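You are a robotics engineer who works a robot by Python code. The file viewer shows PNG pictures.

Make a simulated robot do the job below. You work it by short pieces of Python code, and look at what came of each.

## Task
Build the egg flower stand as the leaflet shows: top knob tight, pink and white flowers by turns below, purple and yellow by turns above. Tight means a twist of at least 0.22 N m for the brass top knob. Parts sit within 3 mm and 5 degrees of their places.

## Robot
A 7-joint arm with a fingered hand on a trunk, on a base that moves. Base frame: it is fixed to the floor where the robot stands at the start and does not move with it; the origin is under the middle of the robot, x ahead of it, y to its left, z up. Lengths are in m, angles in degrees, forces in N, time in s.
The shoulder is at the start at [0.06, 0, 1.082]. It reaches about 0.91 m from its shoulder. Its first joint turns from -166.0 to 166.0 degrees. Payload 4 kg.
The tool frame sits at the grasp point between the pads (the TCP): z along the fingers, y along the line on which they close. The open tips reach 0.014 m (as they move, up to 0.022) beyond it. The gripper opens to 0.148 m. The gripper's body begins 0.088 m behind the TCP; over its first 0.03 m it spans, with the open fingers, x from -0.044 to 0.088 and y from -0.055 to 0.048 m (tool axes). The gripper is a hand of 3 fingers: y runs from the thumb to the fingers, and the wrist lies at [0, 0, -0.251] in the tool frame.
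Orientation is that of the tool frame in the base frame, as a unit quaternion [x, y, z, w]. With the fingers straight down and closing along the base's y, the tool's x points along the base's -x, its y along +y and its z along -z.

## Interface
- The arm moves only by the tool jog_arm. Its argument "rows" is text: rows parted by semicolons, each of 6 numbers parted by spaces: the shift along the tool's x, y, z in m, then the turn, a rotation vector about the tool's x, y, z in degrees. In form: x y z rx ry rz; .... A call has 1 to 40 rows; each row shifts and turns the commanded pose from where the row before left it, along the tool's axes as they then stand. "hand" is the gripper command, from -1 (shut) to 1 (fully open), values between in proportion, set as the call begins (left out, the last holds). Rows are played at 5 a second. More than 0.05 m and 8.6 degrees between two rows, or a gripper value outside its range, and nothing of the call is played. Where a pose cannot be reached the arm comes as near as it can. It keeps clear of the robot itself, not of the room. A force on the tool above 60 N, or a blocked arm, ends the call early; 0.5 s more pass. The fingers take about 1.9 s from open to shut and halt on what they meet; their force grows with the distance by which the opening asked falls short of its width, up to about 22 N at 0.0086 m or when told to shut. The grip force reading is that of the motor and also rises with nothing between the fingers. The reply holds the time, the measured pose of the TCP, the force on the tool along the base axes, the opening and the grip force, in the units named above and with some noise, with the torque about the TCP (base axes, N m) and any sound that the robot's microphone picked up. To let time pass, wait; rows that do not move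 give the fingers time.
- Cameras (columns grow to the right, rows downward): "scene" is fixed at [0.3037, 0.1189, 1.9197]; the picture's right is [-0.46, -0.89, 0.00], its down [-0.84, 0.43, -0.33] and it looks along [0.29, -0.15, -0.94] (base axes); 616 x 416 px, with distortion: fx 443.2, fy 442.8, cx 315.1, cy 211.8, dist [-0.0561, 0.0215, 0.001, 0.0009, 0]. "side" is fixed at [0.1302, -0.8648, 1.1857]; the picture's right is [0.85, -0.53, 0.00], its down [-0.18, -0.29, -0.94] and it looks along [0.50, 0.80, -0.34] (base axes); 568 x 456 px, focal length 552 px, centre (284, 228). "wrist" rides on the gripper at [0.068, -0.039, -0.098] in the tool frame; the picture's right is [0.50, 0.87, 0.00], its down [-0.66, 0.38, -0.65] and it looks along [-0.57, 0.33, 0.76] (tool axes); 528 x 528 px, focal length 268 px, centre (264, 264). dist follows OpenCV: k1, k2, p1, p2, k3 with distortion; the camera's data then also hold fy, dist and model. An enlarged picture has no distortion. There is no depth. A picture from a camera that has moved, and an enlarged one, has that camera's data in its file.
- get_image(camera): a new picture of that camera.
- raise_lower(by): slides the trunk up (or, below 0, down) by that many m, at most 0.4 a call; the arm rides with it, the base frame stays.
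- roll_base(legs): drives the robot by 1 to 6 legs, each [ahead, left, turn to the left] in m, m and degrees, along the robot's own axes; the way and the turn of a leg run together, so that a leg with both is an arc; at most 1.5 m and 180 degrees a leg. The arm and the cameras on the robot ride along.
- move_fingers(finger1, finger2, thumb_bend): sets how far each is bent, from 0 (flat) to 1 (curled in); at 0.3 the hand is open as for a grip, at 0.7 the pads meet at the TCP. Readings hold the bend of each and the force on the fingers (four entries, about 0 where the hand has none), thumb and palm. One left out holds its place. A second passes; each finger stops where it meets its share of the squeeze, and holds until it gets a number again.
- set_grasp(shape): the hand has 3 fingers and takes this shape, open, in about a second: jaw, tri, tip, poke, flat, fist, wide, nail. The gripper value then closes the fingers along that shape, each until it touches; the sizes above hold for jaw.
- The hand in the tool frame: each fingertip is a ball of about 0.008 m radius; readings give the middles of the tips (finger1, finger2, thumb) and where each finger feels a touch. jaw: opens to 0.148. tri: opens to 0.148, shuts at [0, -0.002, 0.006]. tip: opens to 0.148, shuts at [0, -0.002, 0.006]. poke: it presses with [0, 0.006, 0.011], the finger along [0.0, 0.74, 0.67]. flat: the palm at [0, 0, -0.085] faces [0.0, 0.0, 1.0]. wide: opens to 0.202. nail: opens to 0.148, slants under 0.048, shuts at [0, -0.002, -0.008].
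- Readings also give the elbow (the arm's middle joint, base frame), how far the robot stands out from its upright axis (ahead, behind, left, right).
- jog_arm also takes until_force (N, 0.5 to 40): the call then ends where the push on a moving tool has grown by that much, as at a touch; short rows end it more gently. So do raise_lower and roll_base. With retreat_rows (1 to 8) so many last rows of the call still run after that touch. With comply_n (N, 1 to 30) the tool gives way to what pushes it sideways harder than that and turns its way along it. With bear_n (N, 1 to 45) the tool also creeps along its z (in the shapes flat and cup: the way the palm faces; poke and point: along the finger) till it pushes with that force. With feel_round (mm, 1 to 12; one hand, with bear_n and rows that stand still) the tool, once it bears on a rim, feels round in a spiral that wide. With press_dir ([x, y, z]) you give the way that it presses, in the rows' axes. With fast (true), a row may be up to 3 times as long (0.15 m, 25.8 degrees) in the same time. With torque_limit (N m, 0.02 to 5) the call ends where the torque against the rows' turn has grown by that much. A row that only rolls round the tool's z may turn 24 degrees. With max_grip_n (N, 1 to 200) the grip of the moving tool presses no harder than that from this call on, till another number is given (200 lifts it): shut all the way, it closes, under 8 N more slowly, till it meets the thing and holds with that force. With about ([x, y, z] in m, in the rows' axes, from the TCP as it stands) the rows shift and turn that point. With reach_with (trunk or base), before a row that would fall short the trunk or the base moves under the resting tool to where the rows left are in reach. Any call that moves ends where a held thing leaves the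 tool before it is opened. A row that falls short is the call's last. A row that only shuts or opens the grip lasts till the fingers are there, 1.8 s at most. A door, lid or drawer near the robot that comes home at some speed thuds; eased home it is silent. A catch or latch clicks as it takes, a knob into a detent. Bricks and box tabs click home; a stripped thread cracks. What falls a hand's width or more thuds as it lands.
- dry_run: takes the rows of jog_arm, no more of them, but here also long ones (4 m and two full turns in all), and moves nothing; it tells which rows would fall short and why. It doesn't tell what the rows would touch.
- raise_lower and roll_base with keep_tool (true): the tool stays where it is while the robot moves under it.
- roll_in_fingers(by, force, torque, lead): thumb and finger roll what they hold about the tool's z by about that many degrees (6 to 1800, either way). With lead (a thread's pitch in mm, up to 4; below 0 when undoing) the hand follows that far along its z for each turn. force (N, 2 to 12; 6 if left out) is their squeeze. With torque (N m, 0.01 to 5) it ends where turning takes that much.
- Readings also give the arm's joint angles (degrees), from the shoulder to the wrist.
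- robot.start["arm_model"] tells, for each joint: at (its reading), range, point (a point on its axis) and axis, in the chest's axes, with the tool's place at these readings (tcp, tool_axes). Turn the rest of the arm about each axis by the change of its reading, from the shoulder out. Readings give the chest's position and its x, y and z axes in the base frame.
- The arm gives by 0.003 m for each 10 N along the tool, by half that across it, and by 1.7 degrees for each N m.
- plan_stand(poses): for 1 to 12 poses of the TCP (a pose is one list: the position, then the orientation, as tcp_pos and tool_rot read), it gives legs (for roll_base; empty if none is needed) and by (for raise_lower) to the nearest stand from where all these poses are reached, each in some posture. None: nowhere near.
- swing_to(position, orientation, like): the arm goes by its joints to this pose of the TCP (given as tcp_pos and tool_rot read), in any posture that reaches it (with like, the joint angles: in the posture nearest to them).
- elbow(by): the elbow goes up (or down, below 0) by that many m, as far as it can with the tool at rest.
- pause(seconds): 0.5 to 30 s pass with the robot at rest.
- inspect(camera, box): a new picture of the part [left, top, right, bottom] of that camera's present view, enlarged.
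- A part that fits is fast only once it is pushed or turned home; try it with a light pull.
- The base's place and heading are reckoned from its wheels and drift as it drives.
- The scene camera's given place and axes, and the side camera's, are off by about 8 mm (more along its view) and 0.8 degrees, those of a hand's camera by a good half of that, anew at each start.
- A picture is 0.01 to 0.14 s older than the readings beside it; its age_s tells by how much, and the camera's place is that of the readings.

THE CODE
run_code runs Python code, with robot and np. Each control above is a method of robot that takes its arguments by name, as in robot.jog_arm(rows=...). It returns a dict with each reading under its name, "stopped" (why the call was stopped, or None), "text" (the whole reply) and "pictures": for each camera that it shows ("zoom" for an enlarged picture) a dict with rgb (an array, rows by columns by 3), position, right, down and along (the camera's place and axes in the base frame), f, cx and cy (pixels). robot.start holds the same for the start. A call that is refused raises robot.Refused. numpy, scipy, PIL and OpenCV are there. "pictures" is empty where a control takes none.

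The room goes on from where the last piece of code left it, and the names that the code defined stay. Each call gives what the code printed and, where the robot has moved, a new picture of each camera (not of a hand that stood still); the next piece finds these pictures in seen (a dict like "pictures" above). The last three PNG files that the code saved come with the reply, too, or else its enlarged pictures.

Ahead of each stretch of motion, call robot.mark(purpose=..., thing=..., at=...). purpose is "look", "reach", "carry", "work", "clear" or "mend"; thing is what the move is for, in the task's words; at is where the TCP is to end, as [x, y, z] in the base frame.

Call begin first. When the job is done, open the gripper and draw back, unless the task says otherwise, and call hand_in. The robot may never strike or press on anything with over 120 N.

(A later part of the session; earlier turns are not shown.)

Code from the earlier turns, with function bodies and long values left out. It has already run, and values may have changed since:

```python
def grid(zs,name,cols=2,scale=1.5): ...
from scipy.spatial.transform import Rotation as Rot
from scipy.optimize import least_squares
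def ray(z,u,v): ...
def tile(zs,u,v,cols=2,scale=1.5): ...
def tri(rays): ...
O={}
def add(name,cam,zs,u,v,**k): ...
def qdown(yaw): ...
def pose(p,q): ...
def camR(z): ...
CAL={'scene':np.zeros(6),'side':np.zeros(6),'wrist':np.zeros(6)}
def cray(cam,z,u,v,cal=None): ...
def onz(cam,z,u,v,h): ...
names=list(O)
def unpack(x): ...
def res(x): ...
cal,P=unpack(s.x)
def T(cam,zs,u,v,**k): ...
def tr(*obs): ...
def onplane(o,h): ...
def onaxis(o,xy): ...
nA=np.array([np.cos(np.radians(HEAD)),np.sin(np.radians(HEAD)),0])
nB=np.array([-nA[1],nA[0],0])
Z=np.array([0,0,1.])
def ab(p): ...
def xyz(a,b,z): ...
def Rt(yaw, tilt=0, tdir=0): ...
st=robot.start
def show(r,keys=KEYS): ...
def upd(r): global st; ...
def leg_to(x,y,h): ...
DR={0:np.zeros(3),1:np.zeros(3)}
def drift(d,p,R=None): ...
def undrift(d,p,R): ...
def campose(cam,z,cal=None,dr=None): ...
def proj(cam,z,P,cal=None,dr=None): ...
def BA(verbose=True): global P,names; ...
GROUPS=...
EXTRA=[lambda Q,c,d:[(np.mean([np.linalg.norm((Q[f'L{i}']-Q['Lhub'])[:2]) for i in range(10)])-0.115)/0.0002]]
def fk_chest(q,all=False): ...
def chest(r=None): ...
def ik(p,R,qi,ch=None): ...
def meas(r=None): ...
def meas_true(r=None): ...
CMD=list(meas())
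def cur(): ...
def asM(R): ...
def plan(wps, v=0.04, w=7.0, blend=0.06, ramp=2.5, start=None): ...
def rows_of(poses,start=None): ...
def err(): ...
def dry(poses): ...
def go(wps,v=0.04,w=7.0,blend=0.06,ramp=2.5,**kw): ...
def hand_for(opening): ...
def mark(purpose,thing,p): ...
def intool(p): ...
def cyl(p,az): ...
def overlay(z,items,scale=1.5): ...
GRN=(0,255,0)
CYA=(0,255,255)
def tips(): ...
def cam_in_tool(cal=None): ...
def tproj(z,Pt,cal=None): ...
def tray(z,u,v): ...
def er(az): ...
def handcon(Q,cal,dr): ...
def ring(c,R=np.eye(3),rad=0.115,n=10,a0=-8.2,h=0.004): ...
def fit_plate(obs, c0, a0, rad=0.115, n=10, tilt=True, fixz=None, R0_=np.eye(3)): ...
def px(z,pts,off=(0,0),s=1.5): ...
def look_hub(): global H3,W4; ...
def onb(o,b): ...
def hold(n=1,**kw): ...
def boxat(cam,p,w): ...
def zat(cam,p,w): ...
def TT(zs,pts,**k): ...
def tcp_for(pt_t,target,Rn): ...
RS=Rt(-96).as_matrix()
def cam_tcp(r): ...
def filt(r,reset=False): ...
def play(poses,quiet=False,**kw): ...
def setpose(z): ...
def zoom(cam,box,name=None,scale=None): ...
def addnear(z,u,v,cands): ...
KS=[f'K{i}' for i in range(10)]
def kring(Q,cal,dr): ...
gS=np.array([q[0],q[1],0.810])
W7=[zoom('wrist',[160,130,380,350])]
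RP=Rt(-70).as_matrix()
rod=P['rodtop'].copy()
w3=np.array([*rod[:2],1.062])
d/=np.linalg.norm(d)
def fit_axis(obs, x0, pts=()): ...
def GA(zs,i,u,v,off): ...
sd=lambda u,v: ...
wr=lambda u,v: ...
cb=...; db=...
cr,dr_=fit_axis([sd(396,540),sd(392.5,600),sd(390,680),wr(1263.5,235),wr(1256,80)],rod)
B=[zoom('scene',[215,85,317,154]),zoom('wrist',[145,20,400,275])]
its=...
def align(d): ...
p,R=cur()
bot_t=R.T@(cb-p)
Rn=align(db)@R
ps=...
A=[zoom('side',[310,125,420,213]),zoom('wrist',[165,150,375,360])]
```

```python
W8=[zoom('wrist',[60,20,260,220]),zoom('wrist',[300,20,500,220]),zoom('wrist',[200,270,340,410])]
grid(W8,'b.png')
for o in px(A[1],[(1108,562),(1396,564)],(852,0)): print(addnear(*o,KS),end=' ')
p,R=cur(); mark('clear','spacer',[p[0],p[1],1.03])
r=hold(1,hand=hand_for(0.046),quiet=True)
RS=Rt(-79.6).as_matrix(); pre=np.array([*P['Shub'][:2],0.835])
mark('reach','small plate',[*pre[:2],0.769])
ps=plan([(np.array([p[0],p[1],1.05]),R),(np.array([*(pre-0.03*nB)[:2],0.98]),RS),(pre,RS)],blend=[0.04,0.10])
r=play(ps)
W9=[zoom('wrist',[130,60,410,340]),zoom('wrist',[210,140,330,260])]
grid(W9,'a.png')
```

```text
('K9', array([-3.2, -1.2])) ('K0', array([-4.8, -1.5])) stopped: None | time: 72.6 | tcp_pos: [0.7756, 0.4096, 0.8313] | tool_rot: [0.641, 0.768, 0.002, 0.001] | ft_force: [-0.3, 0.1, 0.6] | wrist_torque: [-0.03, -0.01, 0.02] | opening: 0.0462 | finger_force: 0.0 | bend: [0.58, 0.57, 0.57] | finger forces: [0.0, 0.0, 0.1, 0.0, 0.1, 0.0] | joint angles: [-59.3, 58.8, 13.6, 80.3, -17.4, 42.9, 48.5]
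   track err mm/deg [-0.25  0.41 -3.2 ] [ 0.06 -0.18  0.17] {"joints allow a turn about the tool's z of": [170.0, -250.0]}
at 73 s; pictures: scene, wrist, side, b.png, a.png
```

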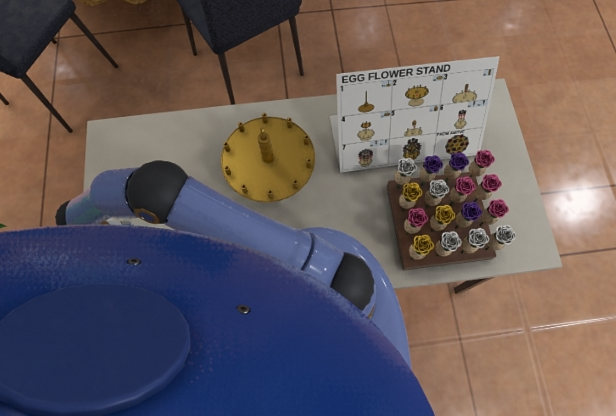

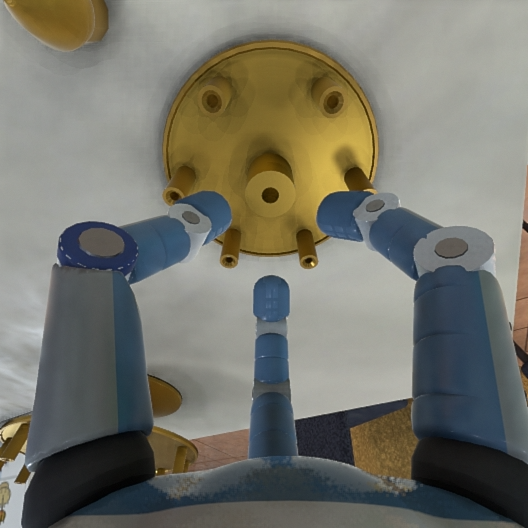

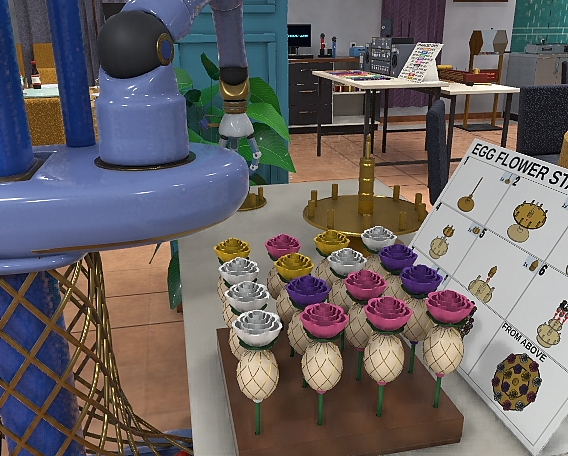

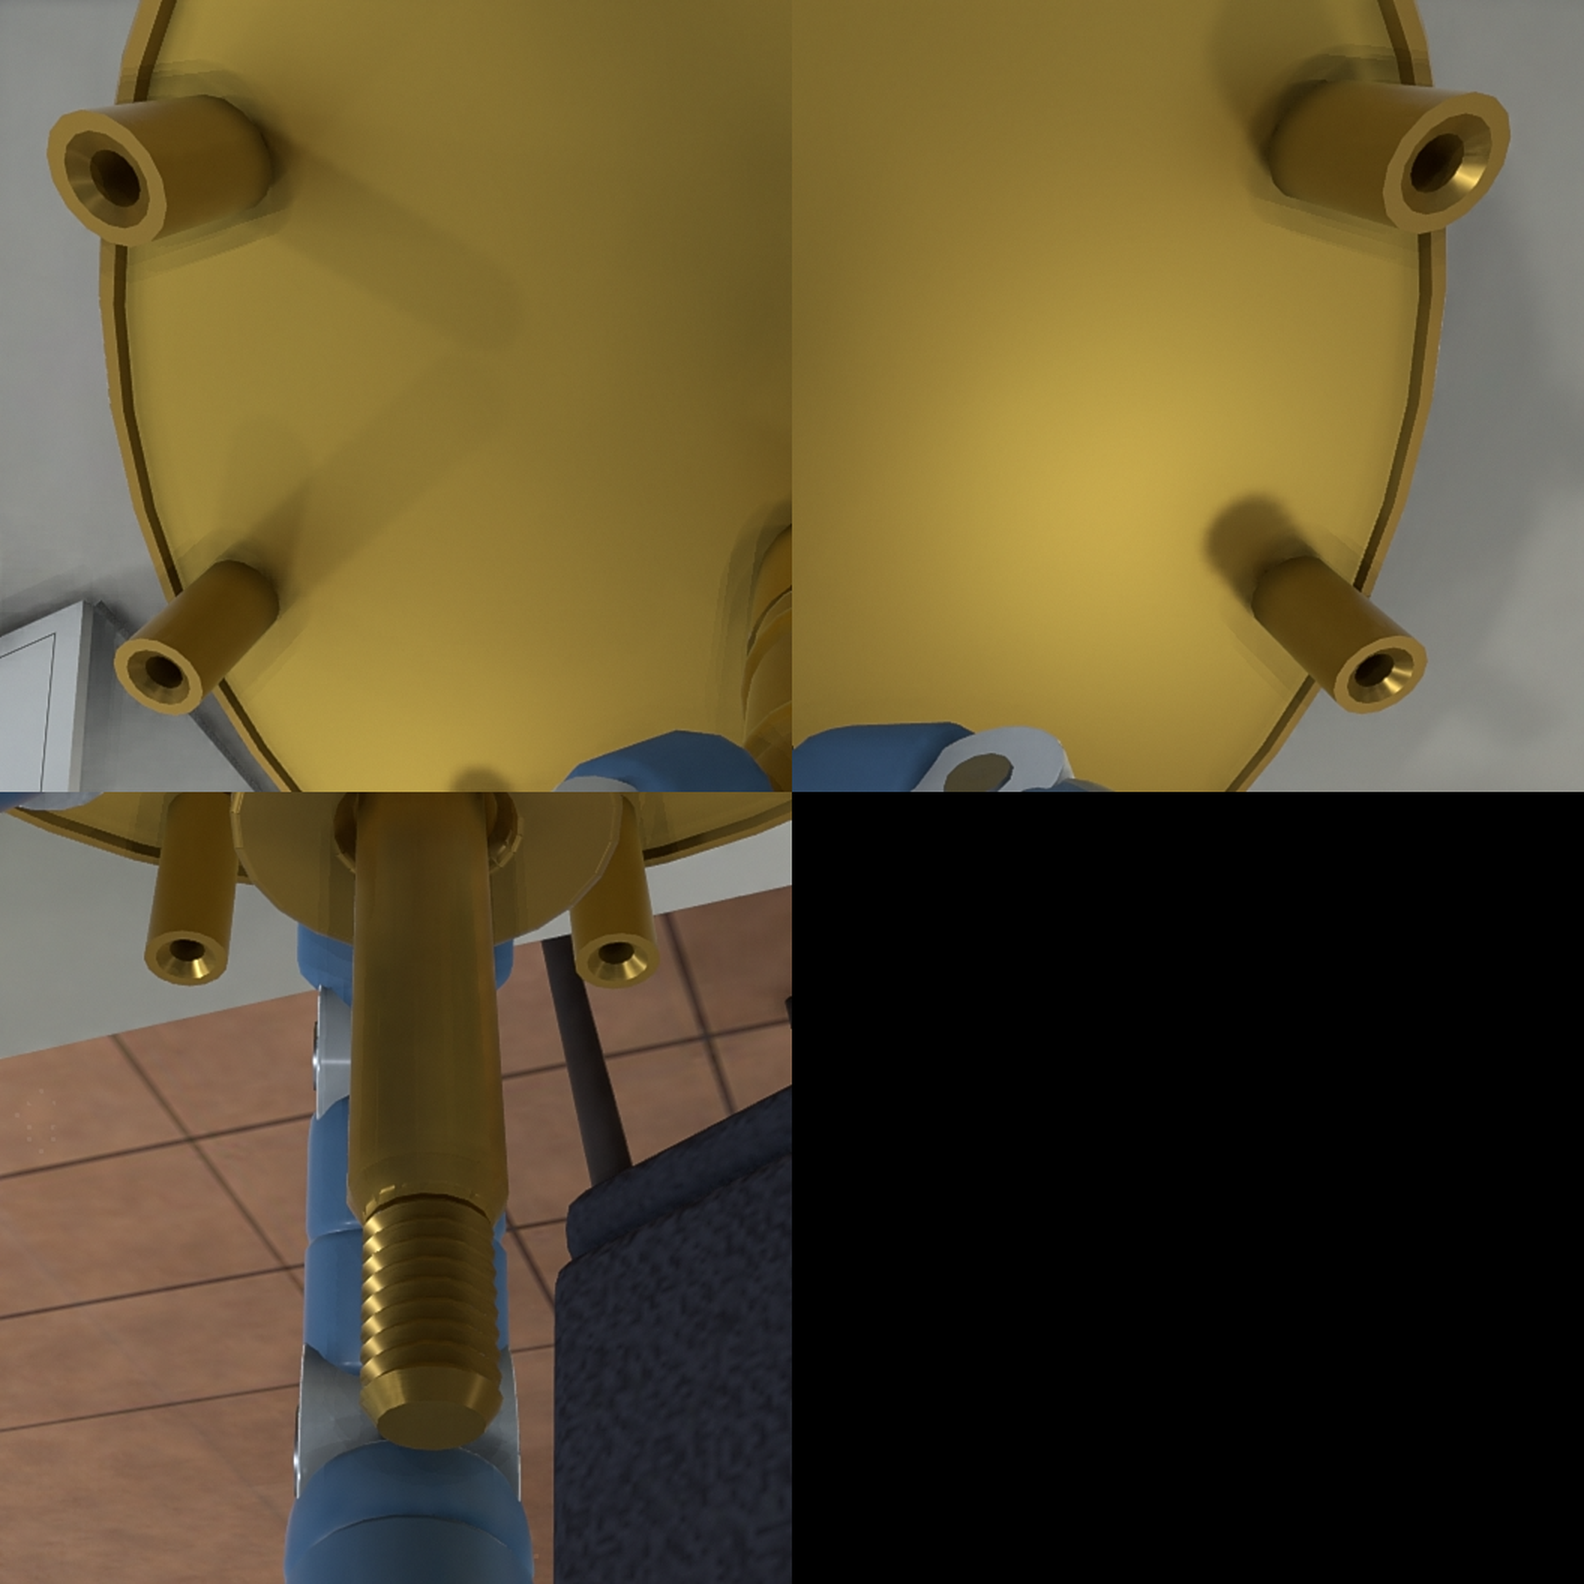

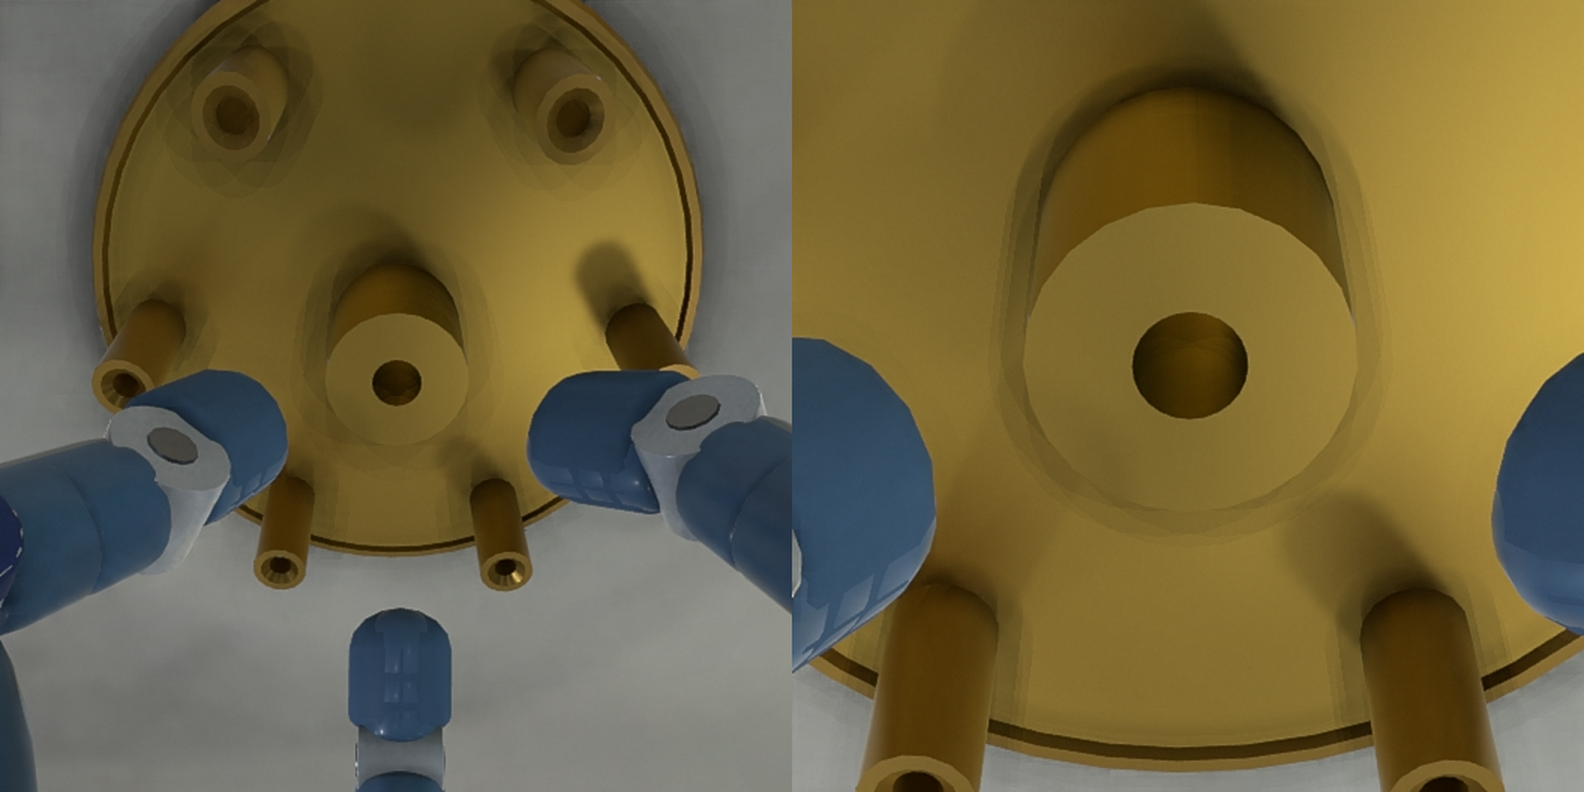

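```python
for o in TT(W8,[(106,177),(158,676),(1446,163),(1380,674)]): print(addnear(*o,KS),end=' ')
add('rodtop','wrist',W8,432,1425)
SS=[f'S{i}' for i in range(6)]
for o in TT(W9,[(232,113),(578,116),(122,385),(280,570),(506,570)]): print(addnear(*o,SS),end=' ')
add('Shub','wrist',W9,1190,365)
def viewkey(z): return tuple(np.round(z['position'],5))
VO={}
def BA(verbose=True,sv=0.0008):
    global names
    names=list(O); stands=sorted(k for k in DR if k>0); views=sorted({viewkey(o[1]) for k in names for o in O[k] if o[0]=='wrist'})
    nv=18+3*len(stands); n0=nv+6*len(views); vi={k:i for i,k in enumerate(views)}
    for k in names:
        if k not in P: P[k]=tri([cray(*o[:4]) for o in O[k]])[0]
    zs={}; 
    for k in names:
        for ob in O[k]: zs.setdefault(id(ob[1]),(ob[0],ob[1],[]))[2].append((names.index(k),ob[2],ob[3],0.8*(2.5 if k[0]=='H' else 1.5 if k[0]=='F' else 1)))
    blocks=[(c,z,np.array([a[0] for a in L]),np.array([a[1:3] for a in L]),np.array([a[3] for a in L])) for c,z,L in zs.values()]
    def unpack(x):
        cal={'scene':x[0:6],'side':x[6:12],'wrist':x[12:18]}
        dr={0:np.zeros(3)}; dr.update({s:x[18+3*i:21+3*i] for i,s in enumerate(stands)})
        return cal,dr,x[n0:].reshape(-1,3)
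    def res(x):
        cal,dr,X=unpack(x); Q=dict(zip(names,X)); r=[]; V=x[nv:n0].reshape(-1,6)
        for cam,z,idx,uv,sig in blocks:
            o,R=campose(cam,z,cal,dr)
            if cam=='wrist': w=V[vi[viewkey(z)]]; o=o+w[:3]; R=(np.eye(3)+np.array([[0,-w[5],w[4]],[w[5],0,-w[3]],[-w[4],w[3],0]]))@R
            q=(X[idx]-o)@R; sg=np.hypot(sig,z['f']*0.00012/q[:,2])
            r+=list(((z['f']*q[:,:2]/q[:,2:]+[z['cx'],z['cy']]-uv)/sg[:,None]).ravel())
        r+=list((V/[sv,sv,sv,0.0015,0.0015,0.0015]).ravel())
        for c,s,a in (('scene',.008,.8),('side',.008,.8),('wrist',.0045,.45)):
            r+=list(cal[c][:3]/s*[1.4,1.4,0.8])+list(cal[c][3:]/np.radians(a)*1.4)
        for s in stands: r+=list(dr[s]/[0.01,0.01,0.015])
        for grp,sg in GROUPS:
            zz=np.array([Q[k][2] for k in names if grp(k)])
            if len(zz)>1: r+=list((zz-zz.mean())/sg)
        r+=list((Q['rodtop'][:2]-Q['rodsh'][:2])/0.0002)
        for f in EXTRA: r+=list(f(Q,cal,dr))
        return np.array(r)
    x0=np.concatenate([CAL['scene'],CAL['side'],CAL['wrist']]+[DR[s] for s in stands]+[VO.get(v,np.zeros(6)) for v in views]+[P[k] for k in names])
    s=least_squares(res,x0,x_scale=1e-3,loss='soft_l1',max_nfev=15); cal,dr,X=unpack(s.x); CAL.update(cal); DR.update(dr); P.update(zip(names,X)); VO.update(zip(views,s.x[nv:n0].reshape(-1,6)))
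    sd=np.sqrt(np.diag(np.linalg.inv(s.jac.T@s.jac)))
    if verbose:
        print('rms',np.sqrt(np.mean(s.fun**2)),'max',np.abs(s.fun).max())
        for i,c in enumerate(cal): print(c,cal[c][:3]*1000,np.degrees(cal[c][3:]),'sd',sd[6*i:6*i+3]*1000,np.degrees(sd[6*i+3:6*i+6]))
        for s_ in stands: print('drift',s_,DR[s_][:2]*1000,np.degrees(DR[s_][2]))
        for v in views: print(np.round(v,3),(VO[v][:3]*1000).round(1),np.degrees(VO[v][3:]).round(2))
    return s
s=BA()
for k in ['rodtop','Shub','knob','F00','K0']: print(k,P[k])
q=onplane(T('wrist',W9,1190,365),P['Shub'][2]+0.002); print(q-cur()[0], cur()[0])
```

```text
('K6', array([0.9, 6.3])) ('K7', array([-0.5,  1. ])) ('K3', array([-16.5,   5.1])) ('K2', array([-11.3,  -0. ])) ('S3', array([4.4, 2.9])) ('S4', array([-0.9,  2.4])) ('S2', array([7.7, 0. ])) ('S1', array([ 1.4, -3.6])) ('S0', array([ 1. , -3.2])) rms 0.5195529581573894 max 2.887674657339699
scene [ -2.3986 -13.8651  -2.9197] [-0.2809  0.6222 -0.1773] sd [2.4126 2.6466 1.8612] [0.1181 0.1047 0.1282]
side [-5.3618  2.0899  5.2884] [ 0.1496 -0.0915  0.5104] sd [2.0788 1.8979 1.9103] [0.0598 0.1255 0.0634]
wrist [-3.3097  1.0227 -1.9788] [-0.188  -0.3594 -0.4063] sd [0.343  1.0711 1.7759] [0.0652 0.0882 0.0869]
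drift 1 [ 1.4846 -2.8063] 0.09689893087004683
drift 2 [-0.  0.] 7.830839919046935e-17
drift 3 [ 1.0421 -3.0201] 0.19383681718116313
[ 0.176 -0.272  1.213] [ 0.2  0.3 -0. ] [-0.06  0.04 -0.01]
[ 0.313 -0.085  1.282] [-0.3 -0.4  0.8] [ 0.05 -0.01 -0.02]
[0.551 0.32  0.998] [-0.1  0.4  0.1] [-0.01  0.    0.03]
[0.554 0.321 0.909] [ 0.3  0.3 -0.1] [ 0. -0.  0.]
[0.725 0.469 0.932] [ 0.6  0.4 -2.3] [0.02 0.   0.02]
[0.783 0.028 1.018] [-0.2 -0.5 -1. ] [-0.03 -0.01  0.  ]
[0.785 0.024 1.161] [-0.6 -0.7  1.4] [-0.04  0.02 -0.  ]
[0.865 0.277 0.881] [0.1 0.3 0.6] [ 0.01 -0.08  0.01]
rodtop [ 0.8457 -0.0257  0.9814]
Shub [0.7754 0.4092 0.776 ]
knob [0.6423 0.4111 0.7916]
F00 [ 0.4302 -0.2459  0.9205]
K0 [ 0.9523 -0.0682  0.8541]
[-0.0004 -0.0006 -0.0559] [0.7754 0.409  0.8339]
at 73 s; pictures: none, as the robot has not moved
```

```python
def filt(r,reset=False):
    p1,R1=meas(r); p2,R2=cam_tcp(r)
    p=(p1+p2)/2; R=Rot.from_matrix([R1,R2]).mean().as_matrix()
    K=1 if reset else 0.75
    e=(p-CMD[0])*1000; w=Rot.from_matrix(R@CMD[1].T).as_rotvec()
    CMD[0]=CMD[0]+K*(p-CMD[0]); CMD[1]=Rot.from_rotvec((1 if reset else 0.5)*w).as_matrix()@CMD[1]
    return e,np.degrees(w)
filt(st,True)
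gS=np.array([*P['Shub'][:2],0.770])
r=go([(gS+0.03*Z,RS),(gS,RS)],v=0.016,blend=0.02,ramp=1.5)
W=[zoom('wrist',[160,130,380,350])]
o,d=tray(W[0],264,264)
grid([overlay(W[0],[('circ',P['Shub'],0.016,GRN),('circ',P['Shub'],0.0055,GRN)])],'b.png',cols=1,scale=1)
assert not r['stopped'] and np.linalg.norm(r['ft_force'])<3
r=hold(1,hand=-1,max_grip_n=14)
RP=Rt(-93.5).as_matrix(); rod=P['rodtop'].copy()
mark('carry','small plate',[*rod[:2],0.965])
d=(gS-rod); d[2]=0; d/=np.linalg.norm(d)
ps=plan([(gS+0.10*Z,RS),(np.array([*(rod+0.20*d)[:2],1.035]),Rt(-87)),(np.array([*rod[:2],1.028]),RP)],v=0.035,blend=0.07,ramp=3)
r=play(ps)
A=[zoom('side',[325,85,420,161]),zoom('scene',[212,85,314,154]),zoom('wrist',[215,200,325,310]),zoom('wrist',[100,0,440,340])]
grid(A,'a.png')
```

```text
stopped: None | time: 74.1 | tcp_pos: [0.7766, 0.4089, 0.772] | tool_rot: [0.641, 0.767, -0.001, 0.001] | ft_force: [0.3, 0.5, 0.1] | wrist_torque: [0.02, -0.04, 0.02] | opening: 0.0462 | finger_force: 0.1 | bend: [0.58, 0.57, 0.57] | finger forces: [0.0, 0.0, 0.0, 0.0, 0.0, 0.1] | joint angles: [-60.3, 66.5, 12.1, 76.7, -18.1, 38.8, 48.6]
   track err mm/deg [ 0.87 -0.68  0.89] [-0.15  0.03  0.08] {"joints allow a turn about the tool's z of": [170.0, -250.0]}
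stopped: None | time: 75.4 | tcp_pos: [0.7765, 0.4088, 0.7722] | tool_rot: [0.641, 0.767, 0.0, 0.001] | ft_force: [-1.4, -0.2, 0.6] | wrist_torque: [-0.01, 0.03, -0.02] | opening: 0.0281 | finger_force: 10.1 | bend: [0.63, 0.64, 0.62] | finger forces: [4.0, 4.2, 0.1, 0.0, 5.3, 0.0] | joint angles: [-60.3, 66.5, 12.1, 76.8, -18.1, 38.7, 48.6]
   track err mm/deg [ 0.14 -0.24  0.41] [-0.   -0.04  0.03] {'mean force': [-0.23, 0.05, 0.07], "joints allow a turn about the tool's z of": [170.0, -250.0]}
stopped: None | time: 79.8 | tcp_pos: [0.8442, -0.0258, 1.0279] | tool_rot: [0.729, 0.685, 0.0, 0.001] | ft_force: [-0.2, -0.3, -2.6] | wrist_torque: [0.02, 0.0, 0.06] | opening: 0.0269 | finger_force: 13.9 | bend: [0.64, 0.65, 0.63] | finger forces: [11.1, 11.7, 0.1, 0.1, 14.1, 0.0] | joint angles: [-7.8, 22.7, 10.6, 105.4, -5.2, 52.3, 3.9]
   track err mm/deg [-0.36  0.26 -0.32] [-0.03 -0.04  0.13] {"joints allow a turn about the tool's z of": [220.0, -220.0]}
at 80 s; pictures: scene, wrist, side, b.png, a.png
```

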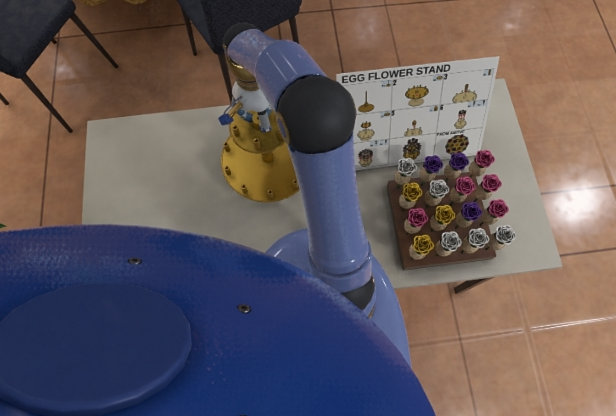

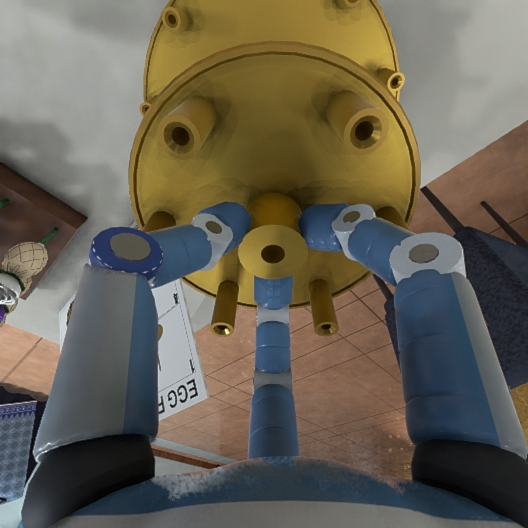

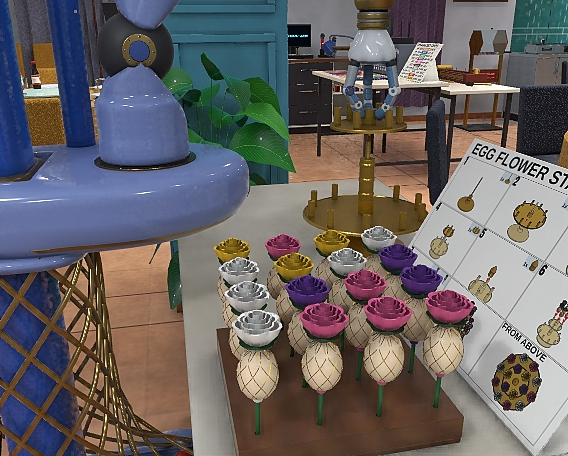

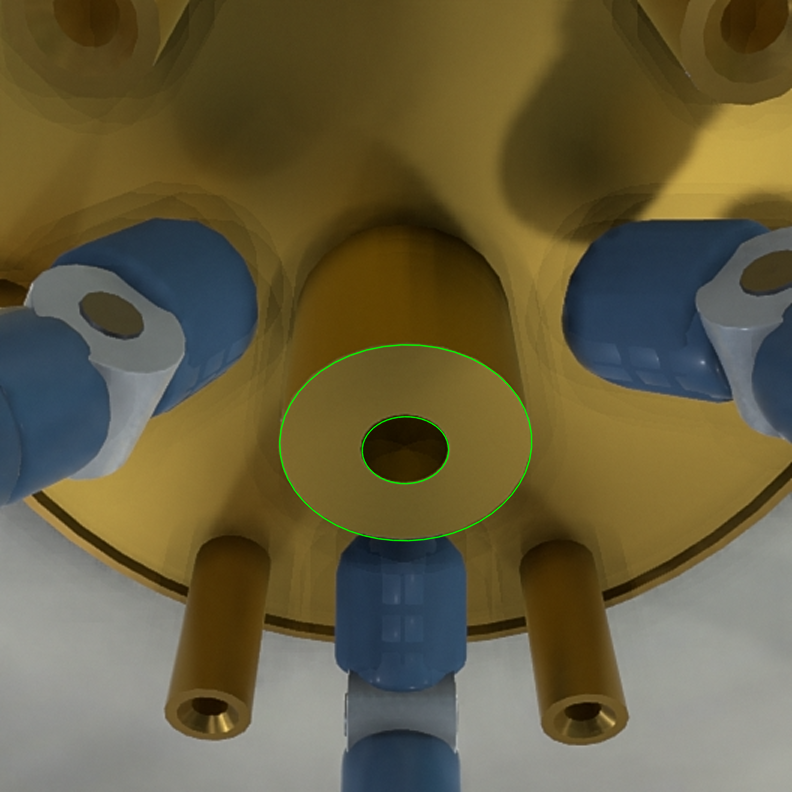

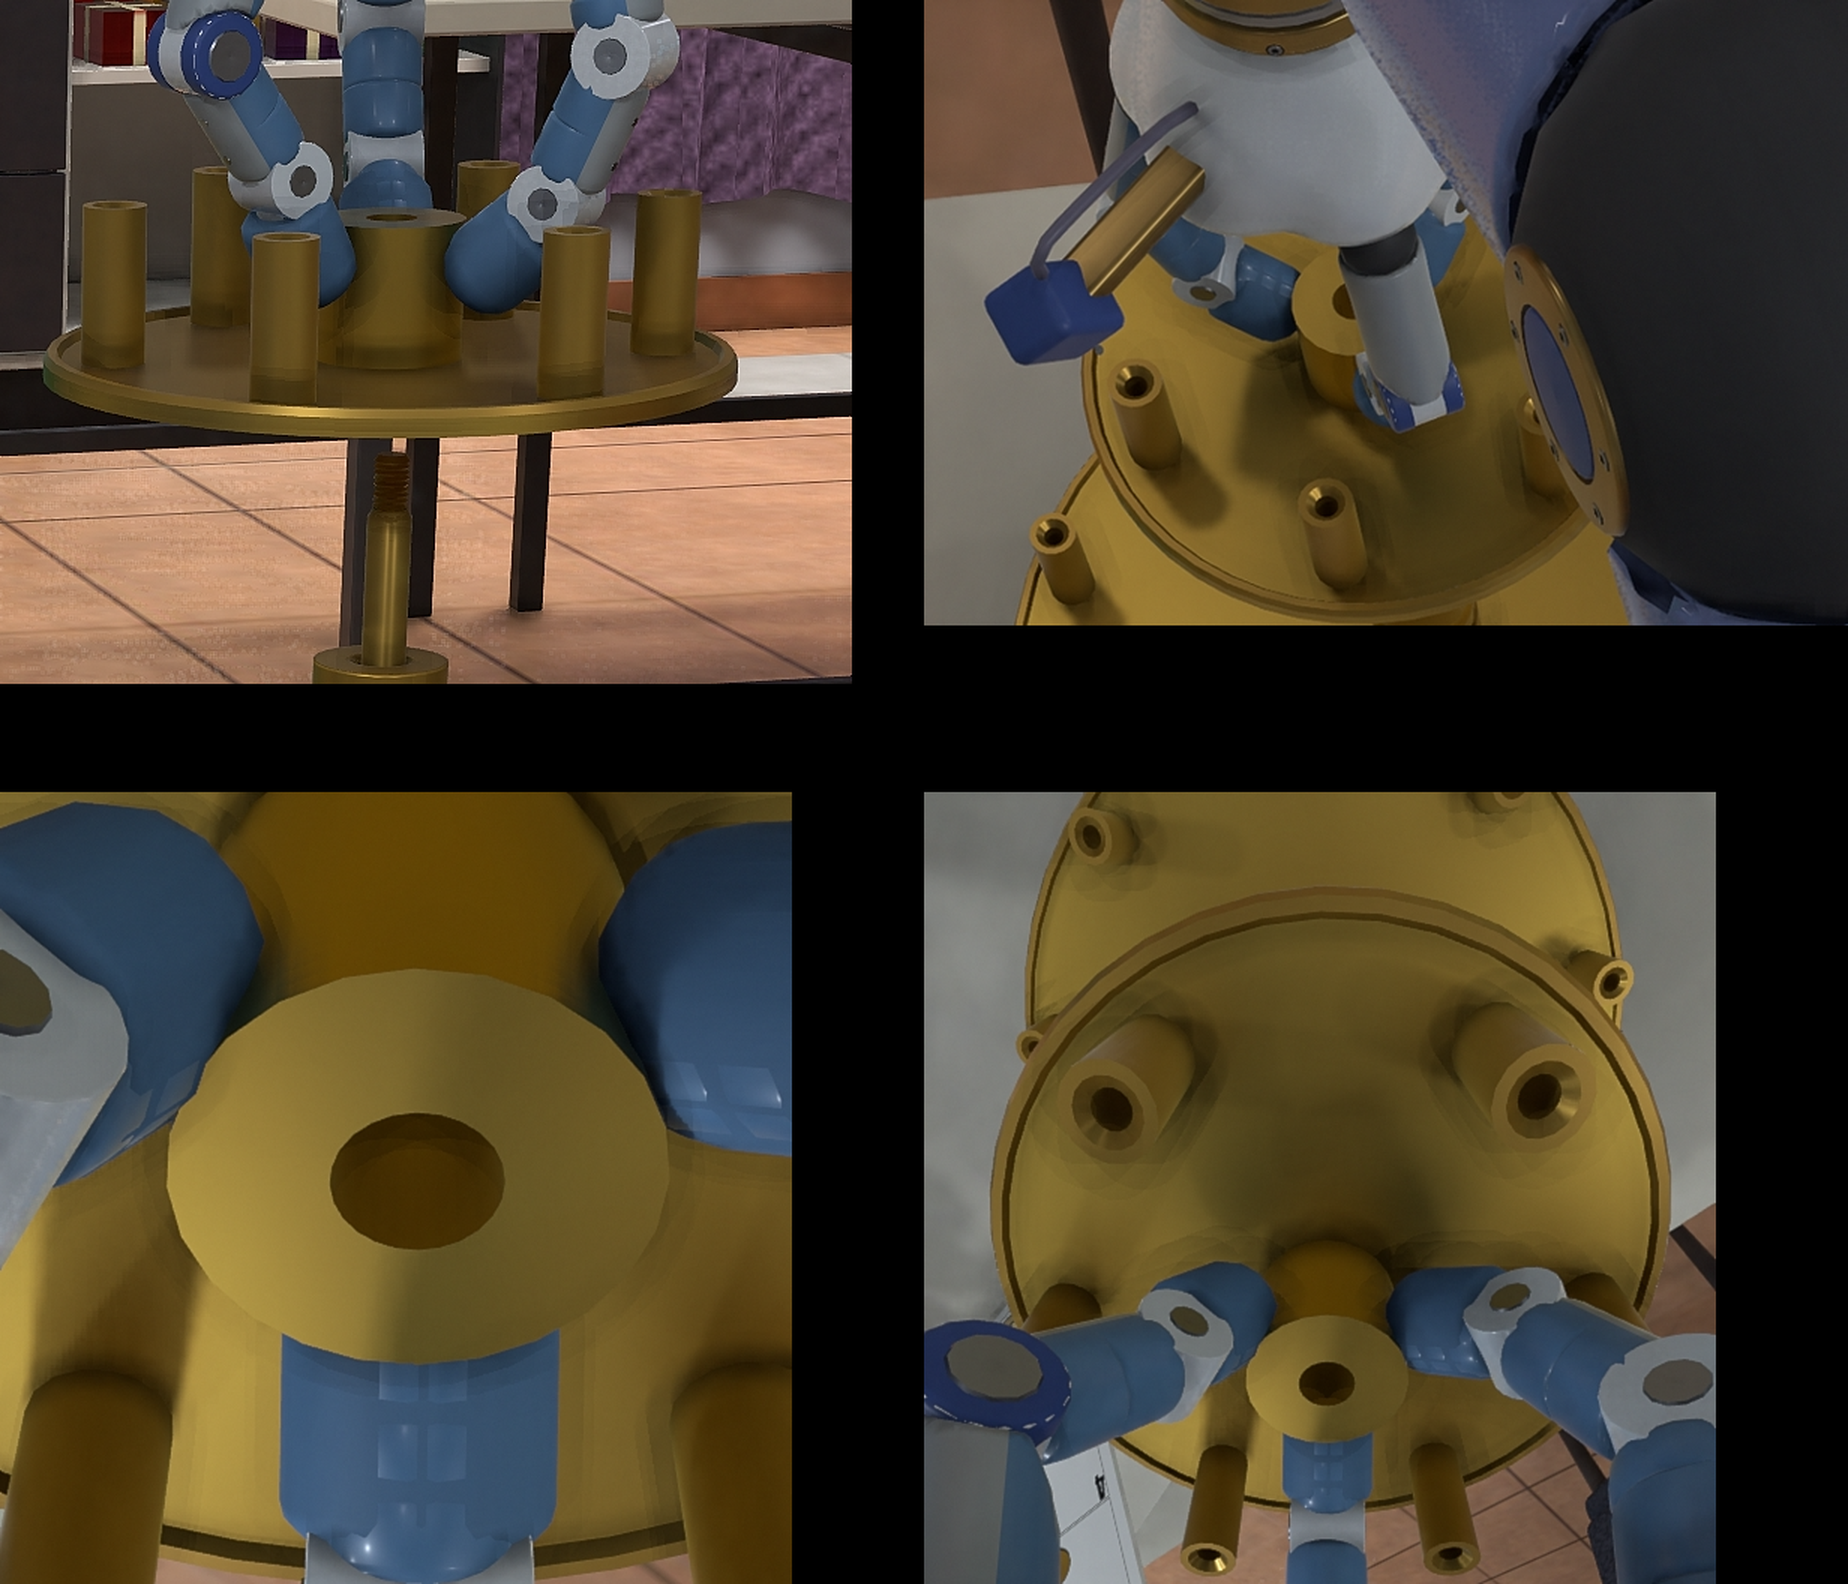

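```python
o1=px(A[0],[(114,205),(286,237),(577,231),(669,193),(488,164),(392,217)])+px(A[1],[(1135,382),(1324,503)],(924,0))
o2=px(A[2],[(418,1181)],(0,792))+px(A[3],[(1108,1111),(1543,1099),(1208,1559),(1452,1556)],(924,792))
c=cur()[0]+0.004*Z
c1,a1,R1=fit_plate(o1,c,-33.5,rad=0.06,n=6); print((c1-0.035*R1[:,2]-rod)*1000)
c2,a2,R2=fit_plate(o2,c,-33.5,rad=0.06,n=6); print((c2-0.035*R2[:,2]-rod)*1000)
c3,a3,R3=fit_plate(o1+o2,c,-33.5,rad=0.06,n=6); print((c3-0.035*R3[:,2]-rod)*1000)
print(onaxis(GA(A,0,393,455,(0,0)),rod))
for o in px(A[3],[(1089,838),(1613,982)],(924,792)): print(addnear(*o,KS),end=' ')
K=np.array([P[k] for k in KS]); d=K-K.mean(0); print([round(np.degrees(np.arctan2(x[1],x[0])),1) for x in d])
```

```text
centre [ 0.8443 -0.0239  1.0326] angle -31.49 tilt xy [ 0.04 -0.66] res [ 1.  -0.6  0.2 -0.1 -0.4  0.   0.1  0.   0.8 -0.3 -0.1  0.2 -0.6  1.3  0.3  1.1] [4, 5, 6, 1, 2, 0, 3, 4]
[-0.9748  1.8111 16.2434]
centre [ 0.8448 -0.0242  1.0328] angle -31.53 tilt xy [-0.27 -0.26] res [-0.2 -1.  -0.1  1.2  0.6  0.2  0.1  0.5  0.   0.9] [0, 4, 3, 6, 1]
[-0.7486  1.32   16.3658]
centre [ 0.8446 -0.0241  1.0327] angle -31.53 tilt xy [-0.   -0.66] res [ 2.1 -0.7  1.3 -0.3  0.6 -0.3  1.3 -0.2  2.  -0.4  1.   0.  -0.6  0.3  0.2  0.1 -0.8 -3.1 -0.4 -0.2  0.7 -0.5 -0.1 -0.6 -0.1  0.9] [4, 5, 6, 1, 2, 0, 3, 4, 0, 4, 3, 6, 1]
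[-0.6443  1.6242 16.2939]
(np.float64(0.9810669758035581), np.float64(0.0002674099737800193))
('K5', array([-1.8, -1.9])) ('K2', array([-2. , -0.6])) [np.float64(-21.5), np.float64(14.5), np.float64(50.5), np.float64(86.5), np.float64(122.5), np.float64(158.5), np.float64(-165.5), np.float64(-129.5), np.float64(-93.5), np.float64(-57.5)]
at 80 s; pictures: none, as the robot has not moved
```

```python
p,R=cur(); bot=c3-0.035*R3[:,2]+np.array([-0.0002,0.0001,0]); bot_t=R.T@(bot-p); Rn=Rot.from_euler('z',-2,degrees=True).as_matrix()@R3.T@R
rxy=rod[:2]+[0.0002,-0.0002]
ps=plan([(tcp_for(bot_t,[*rxy,0.988],Rn),Rn),(tcp_for(bot_t,[*rxy,0.931],Rn),Rn)],v=0.005,w=1.5,blend=0.004,ramp=1)
r=play(ps,until_force=4)
print('bottom at',cur()[0]+cur()[1]@bot_t)
A=[zoom('side',[320,110,415,186]),zoom('wrist',[215,200,325,310])]
grid(A,'a.png')
```

```text
stopped: stopped in row 15: the force on the tool changed by as much as was asked; the commanded pose now lies on the row's line, as far along as the tool got | time: 83.5 | tcp_pos: [0.8457, -0.0275, 0.9657] | tool_rot: [0.741, 0.671, -0.005, -0.003] | ft_force: [0.4, 1.6, -1.4] | wrist_torque: [0.04, -0.01, -0.01] | opening: 0.027 | finger_force: 13.9 | bend: [0.64, 0.65, 0.62] | finger forces: [11.6, 11.3, 0.1, 0.0, 14.7, 0.0] | joint angles: [-9.0, 29.6, 9.1, 107.4, -6.6, 44.0, 6.9]
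   track err mm/deg [0.   0.52 4.45] [-0.07 -0.01 -0.01] {"joints allow a turn about the tool's z of": [220.0, -220.0], 'stopped in row 15': "the force on the tool changed by as much as was asked; the commanded pose now lies on the row's line, as far along as the tool got"}
bottom at [ 0.8459 -0.0254  0.9354]
at 84 s; pictures: scene, wrist, side, a.png
```

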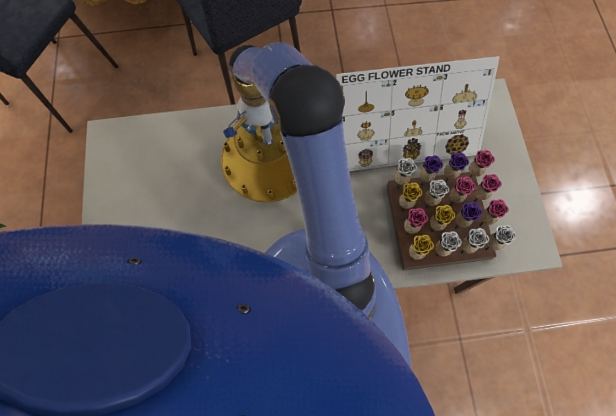

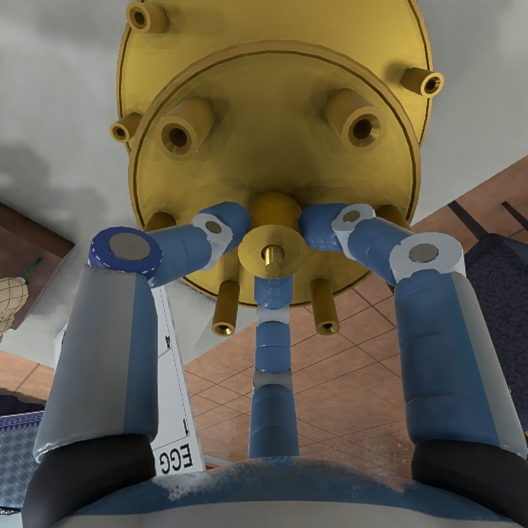

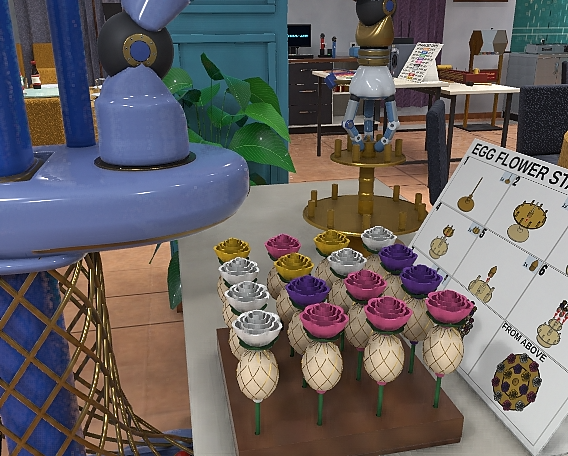

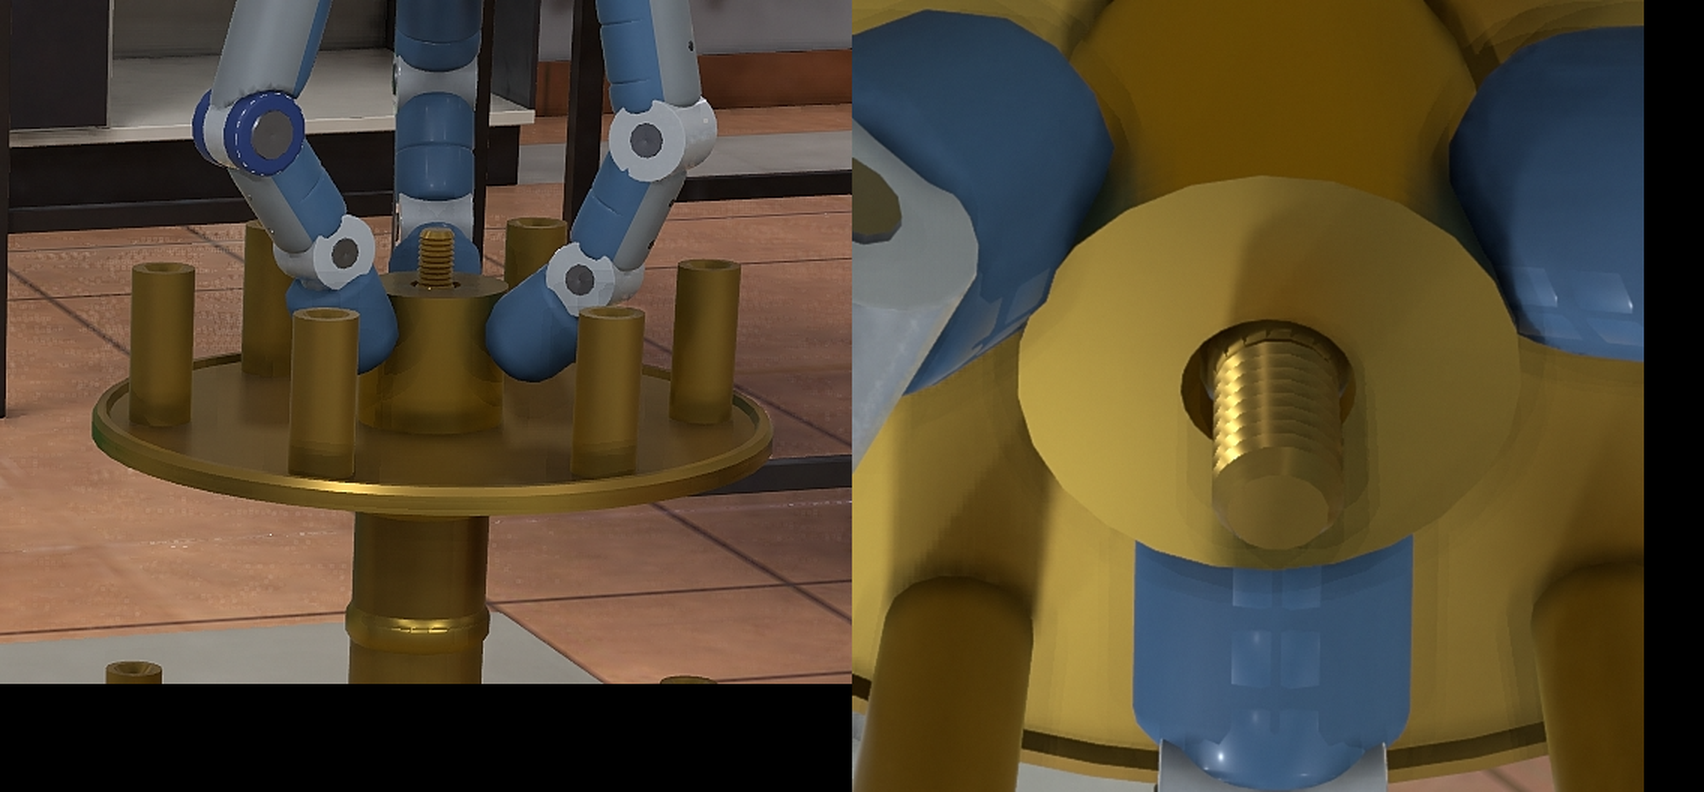

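```python
p,R=cur(); mark('clear','small plate',[p[0],p[1],1.03])
r=hold(1,hand=hand_for(0.046),quiet=True)
RK=Rt(-20).as_matrix(); pre=np.array([*P['knob'][:2],0.835])
mark('reach','brass top knob',[*pre[:2],0.759])
mid=np.array([*(pre-0.04*nB+0.03*nA)[:2],0.96])
r=go([(np.array([p[0],p[1],1.05]),R),(mid,RK)],blend=0.04)
r=upd(robot.set_grasp(shape='tip')); show(r); print(r['fingertips'])
r=go([(pre,RK)],hand=hand_for(0.048),v=0.03); print(r['fingertips'])
W=[zoom('wrist',[0,0,528,528]),zoom('wrist',[210,130,330,250])]
kb=np.array([*P['knob'][:2],0.7408])
its=[('circ',kb,0.0145,GRN),('circ',kb+0.026*Z,0.0166,GRN),('circ',P['knob'],0.002,GRN)]
grid([overlay(z,its) for z in W]+[overlay(zoom('side',[320,110,415,186]),[]),overlay(zoom('scene',[212,95,314,164]),[])],'a.png',scale=1)
```

```text
stopped: None | time: 88.5 | tcp_pos: [0.6565, 0.3632, 0.9588] | tool_rot: [0.176, 0.984, -0.003, 0.001] | ft_force: [-0.1, 0.6, 0.3] | wrist_torque: [0.01, 0.0, -0.01] | opening: 0.0456 | finger_force: 0.1 | bend: [0.58, 0.58, 0.58] | finger forces: [0.1, 0.1, 0.0, 0.0, 0.0, 0.0] | joint angles: [-50.8, 32.9, 31.3, 108.9, -23.8, 45.1, 5.0]
   track err mm/deg [-0.65 -0.71 -1.14] [-0.4  0.  -0.1] {"joints allow a turn about the tool's z of": [210.0, -210.0]}
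stopped: None | time: 89.4 | tcp_pos: [0.6568, 0.3628, 0.9588] | tool_rot: [0.177, 0.984, -0.003, 0.0] | ft_force: [-0.4, -0.2, 0.4] | wrist_torque: [0.0, -0.03, -0.01] | opening: 0.1396 | finger_force: 0.1 | bend: [0.31, 0.31, 0.32] | finger forces: [0.1, 0.0, 0.0, 0.1, 0.0, 0.0] | joint angles: [-50.7, 32.8, 31.3, 109.0, -23.8, 44.9, 5.0]
[[0.0698, 0.0402, 0.0059], [-0.0696, 0.0402, 0.0055], [-0.0002, -0.0812, 0.0075]]
stopped: None | time: 91.4 | tcp_pos: [0.6426, 0.4129, 0.8337] | tool_rot: [0.177, 0.984, -0.002, 0.001] | ft_force: [-0.5, 0.2, 1.2] | wrist_torque: [-0.01, 0.01, -0.01] | opening: 0.0524 | finger_force: 0.2 | bend: [0.56, 0.57, 0.55] | finger forces: [0.1, 0.0, 0.0, 0.0, 0.0, 0.0] | joint angles: [-63.2, 51.2, 22.3, 101.0, -31.9, 34.3, 14.7]
   track err mm/deg [ 0.62  0.82 -1.1 ] [-0.18 -0.05 -0.17] {"joints allow a turn about the tool's z of": [220.0, -210.0]}
[[0.0286, 0.0161, 0.0058], [-0.0282, 0.0167, 0.0059], [-0.0002, -0.0371, 0.0056]]
at 91 s; pictures: scene, wrist, side, a.png
```

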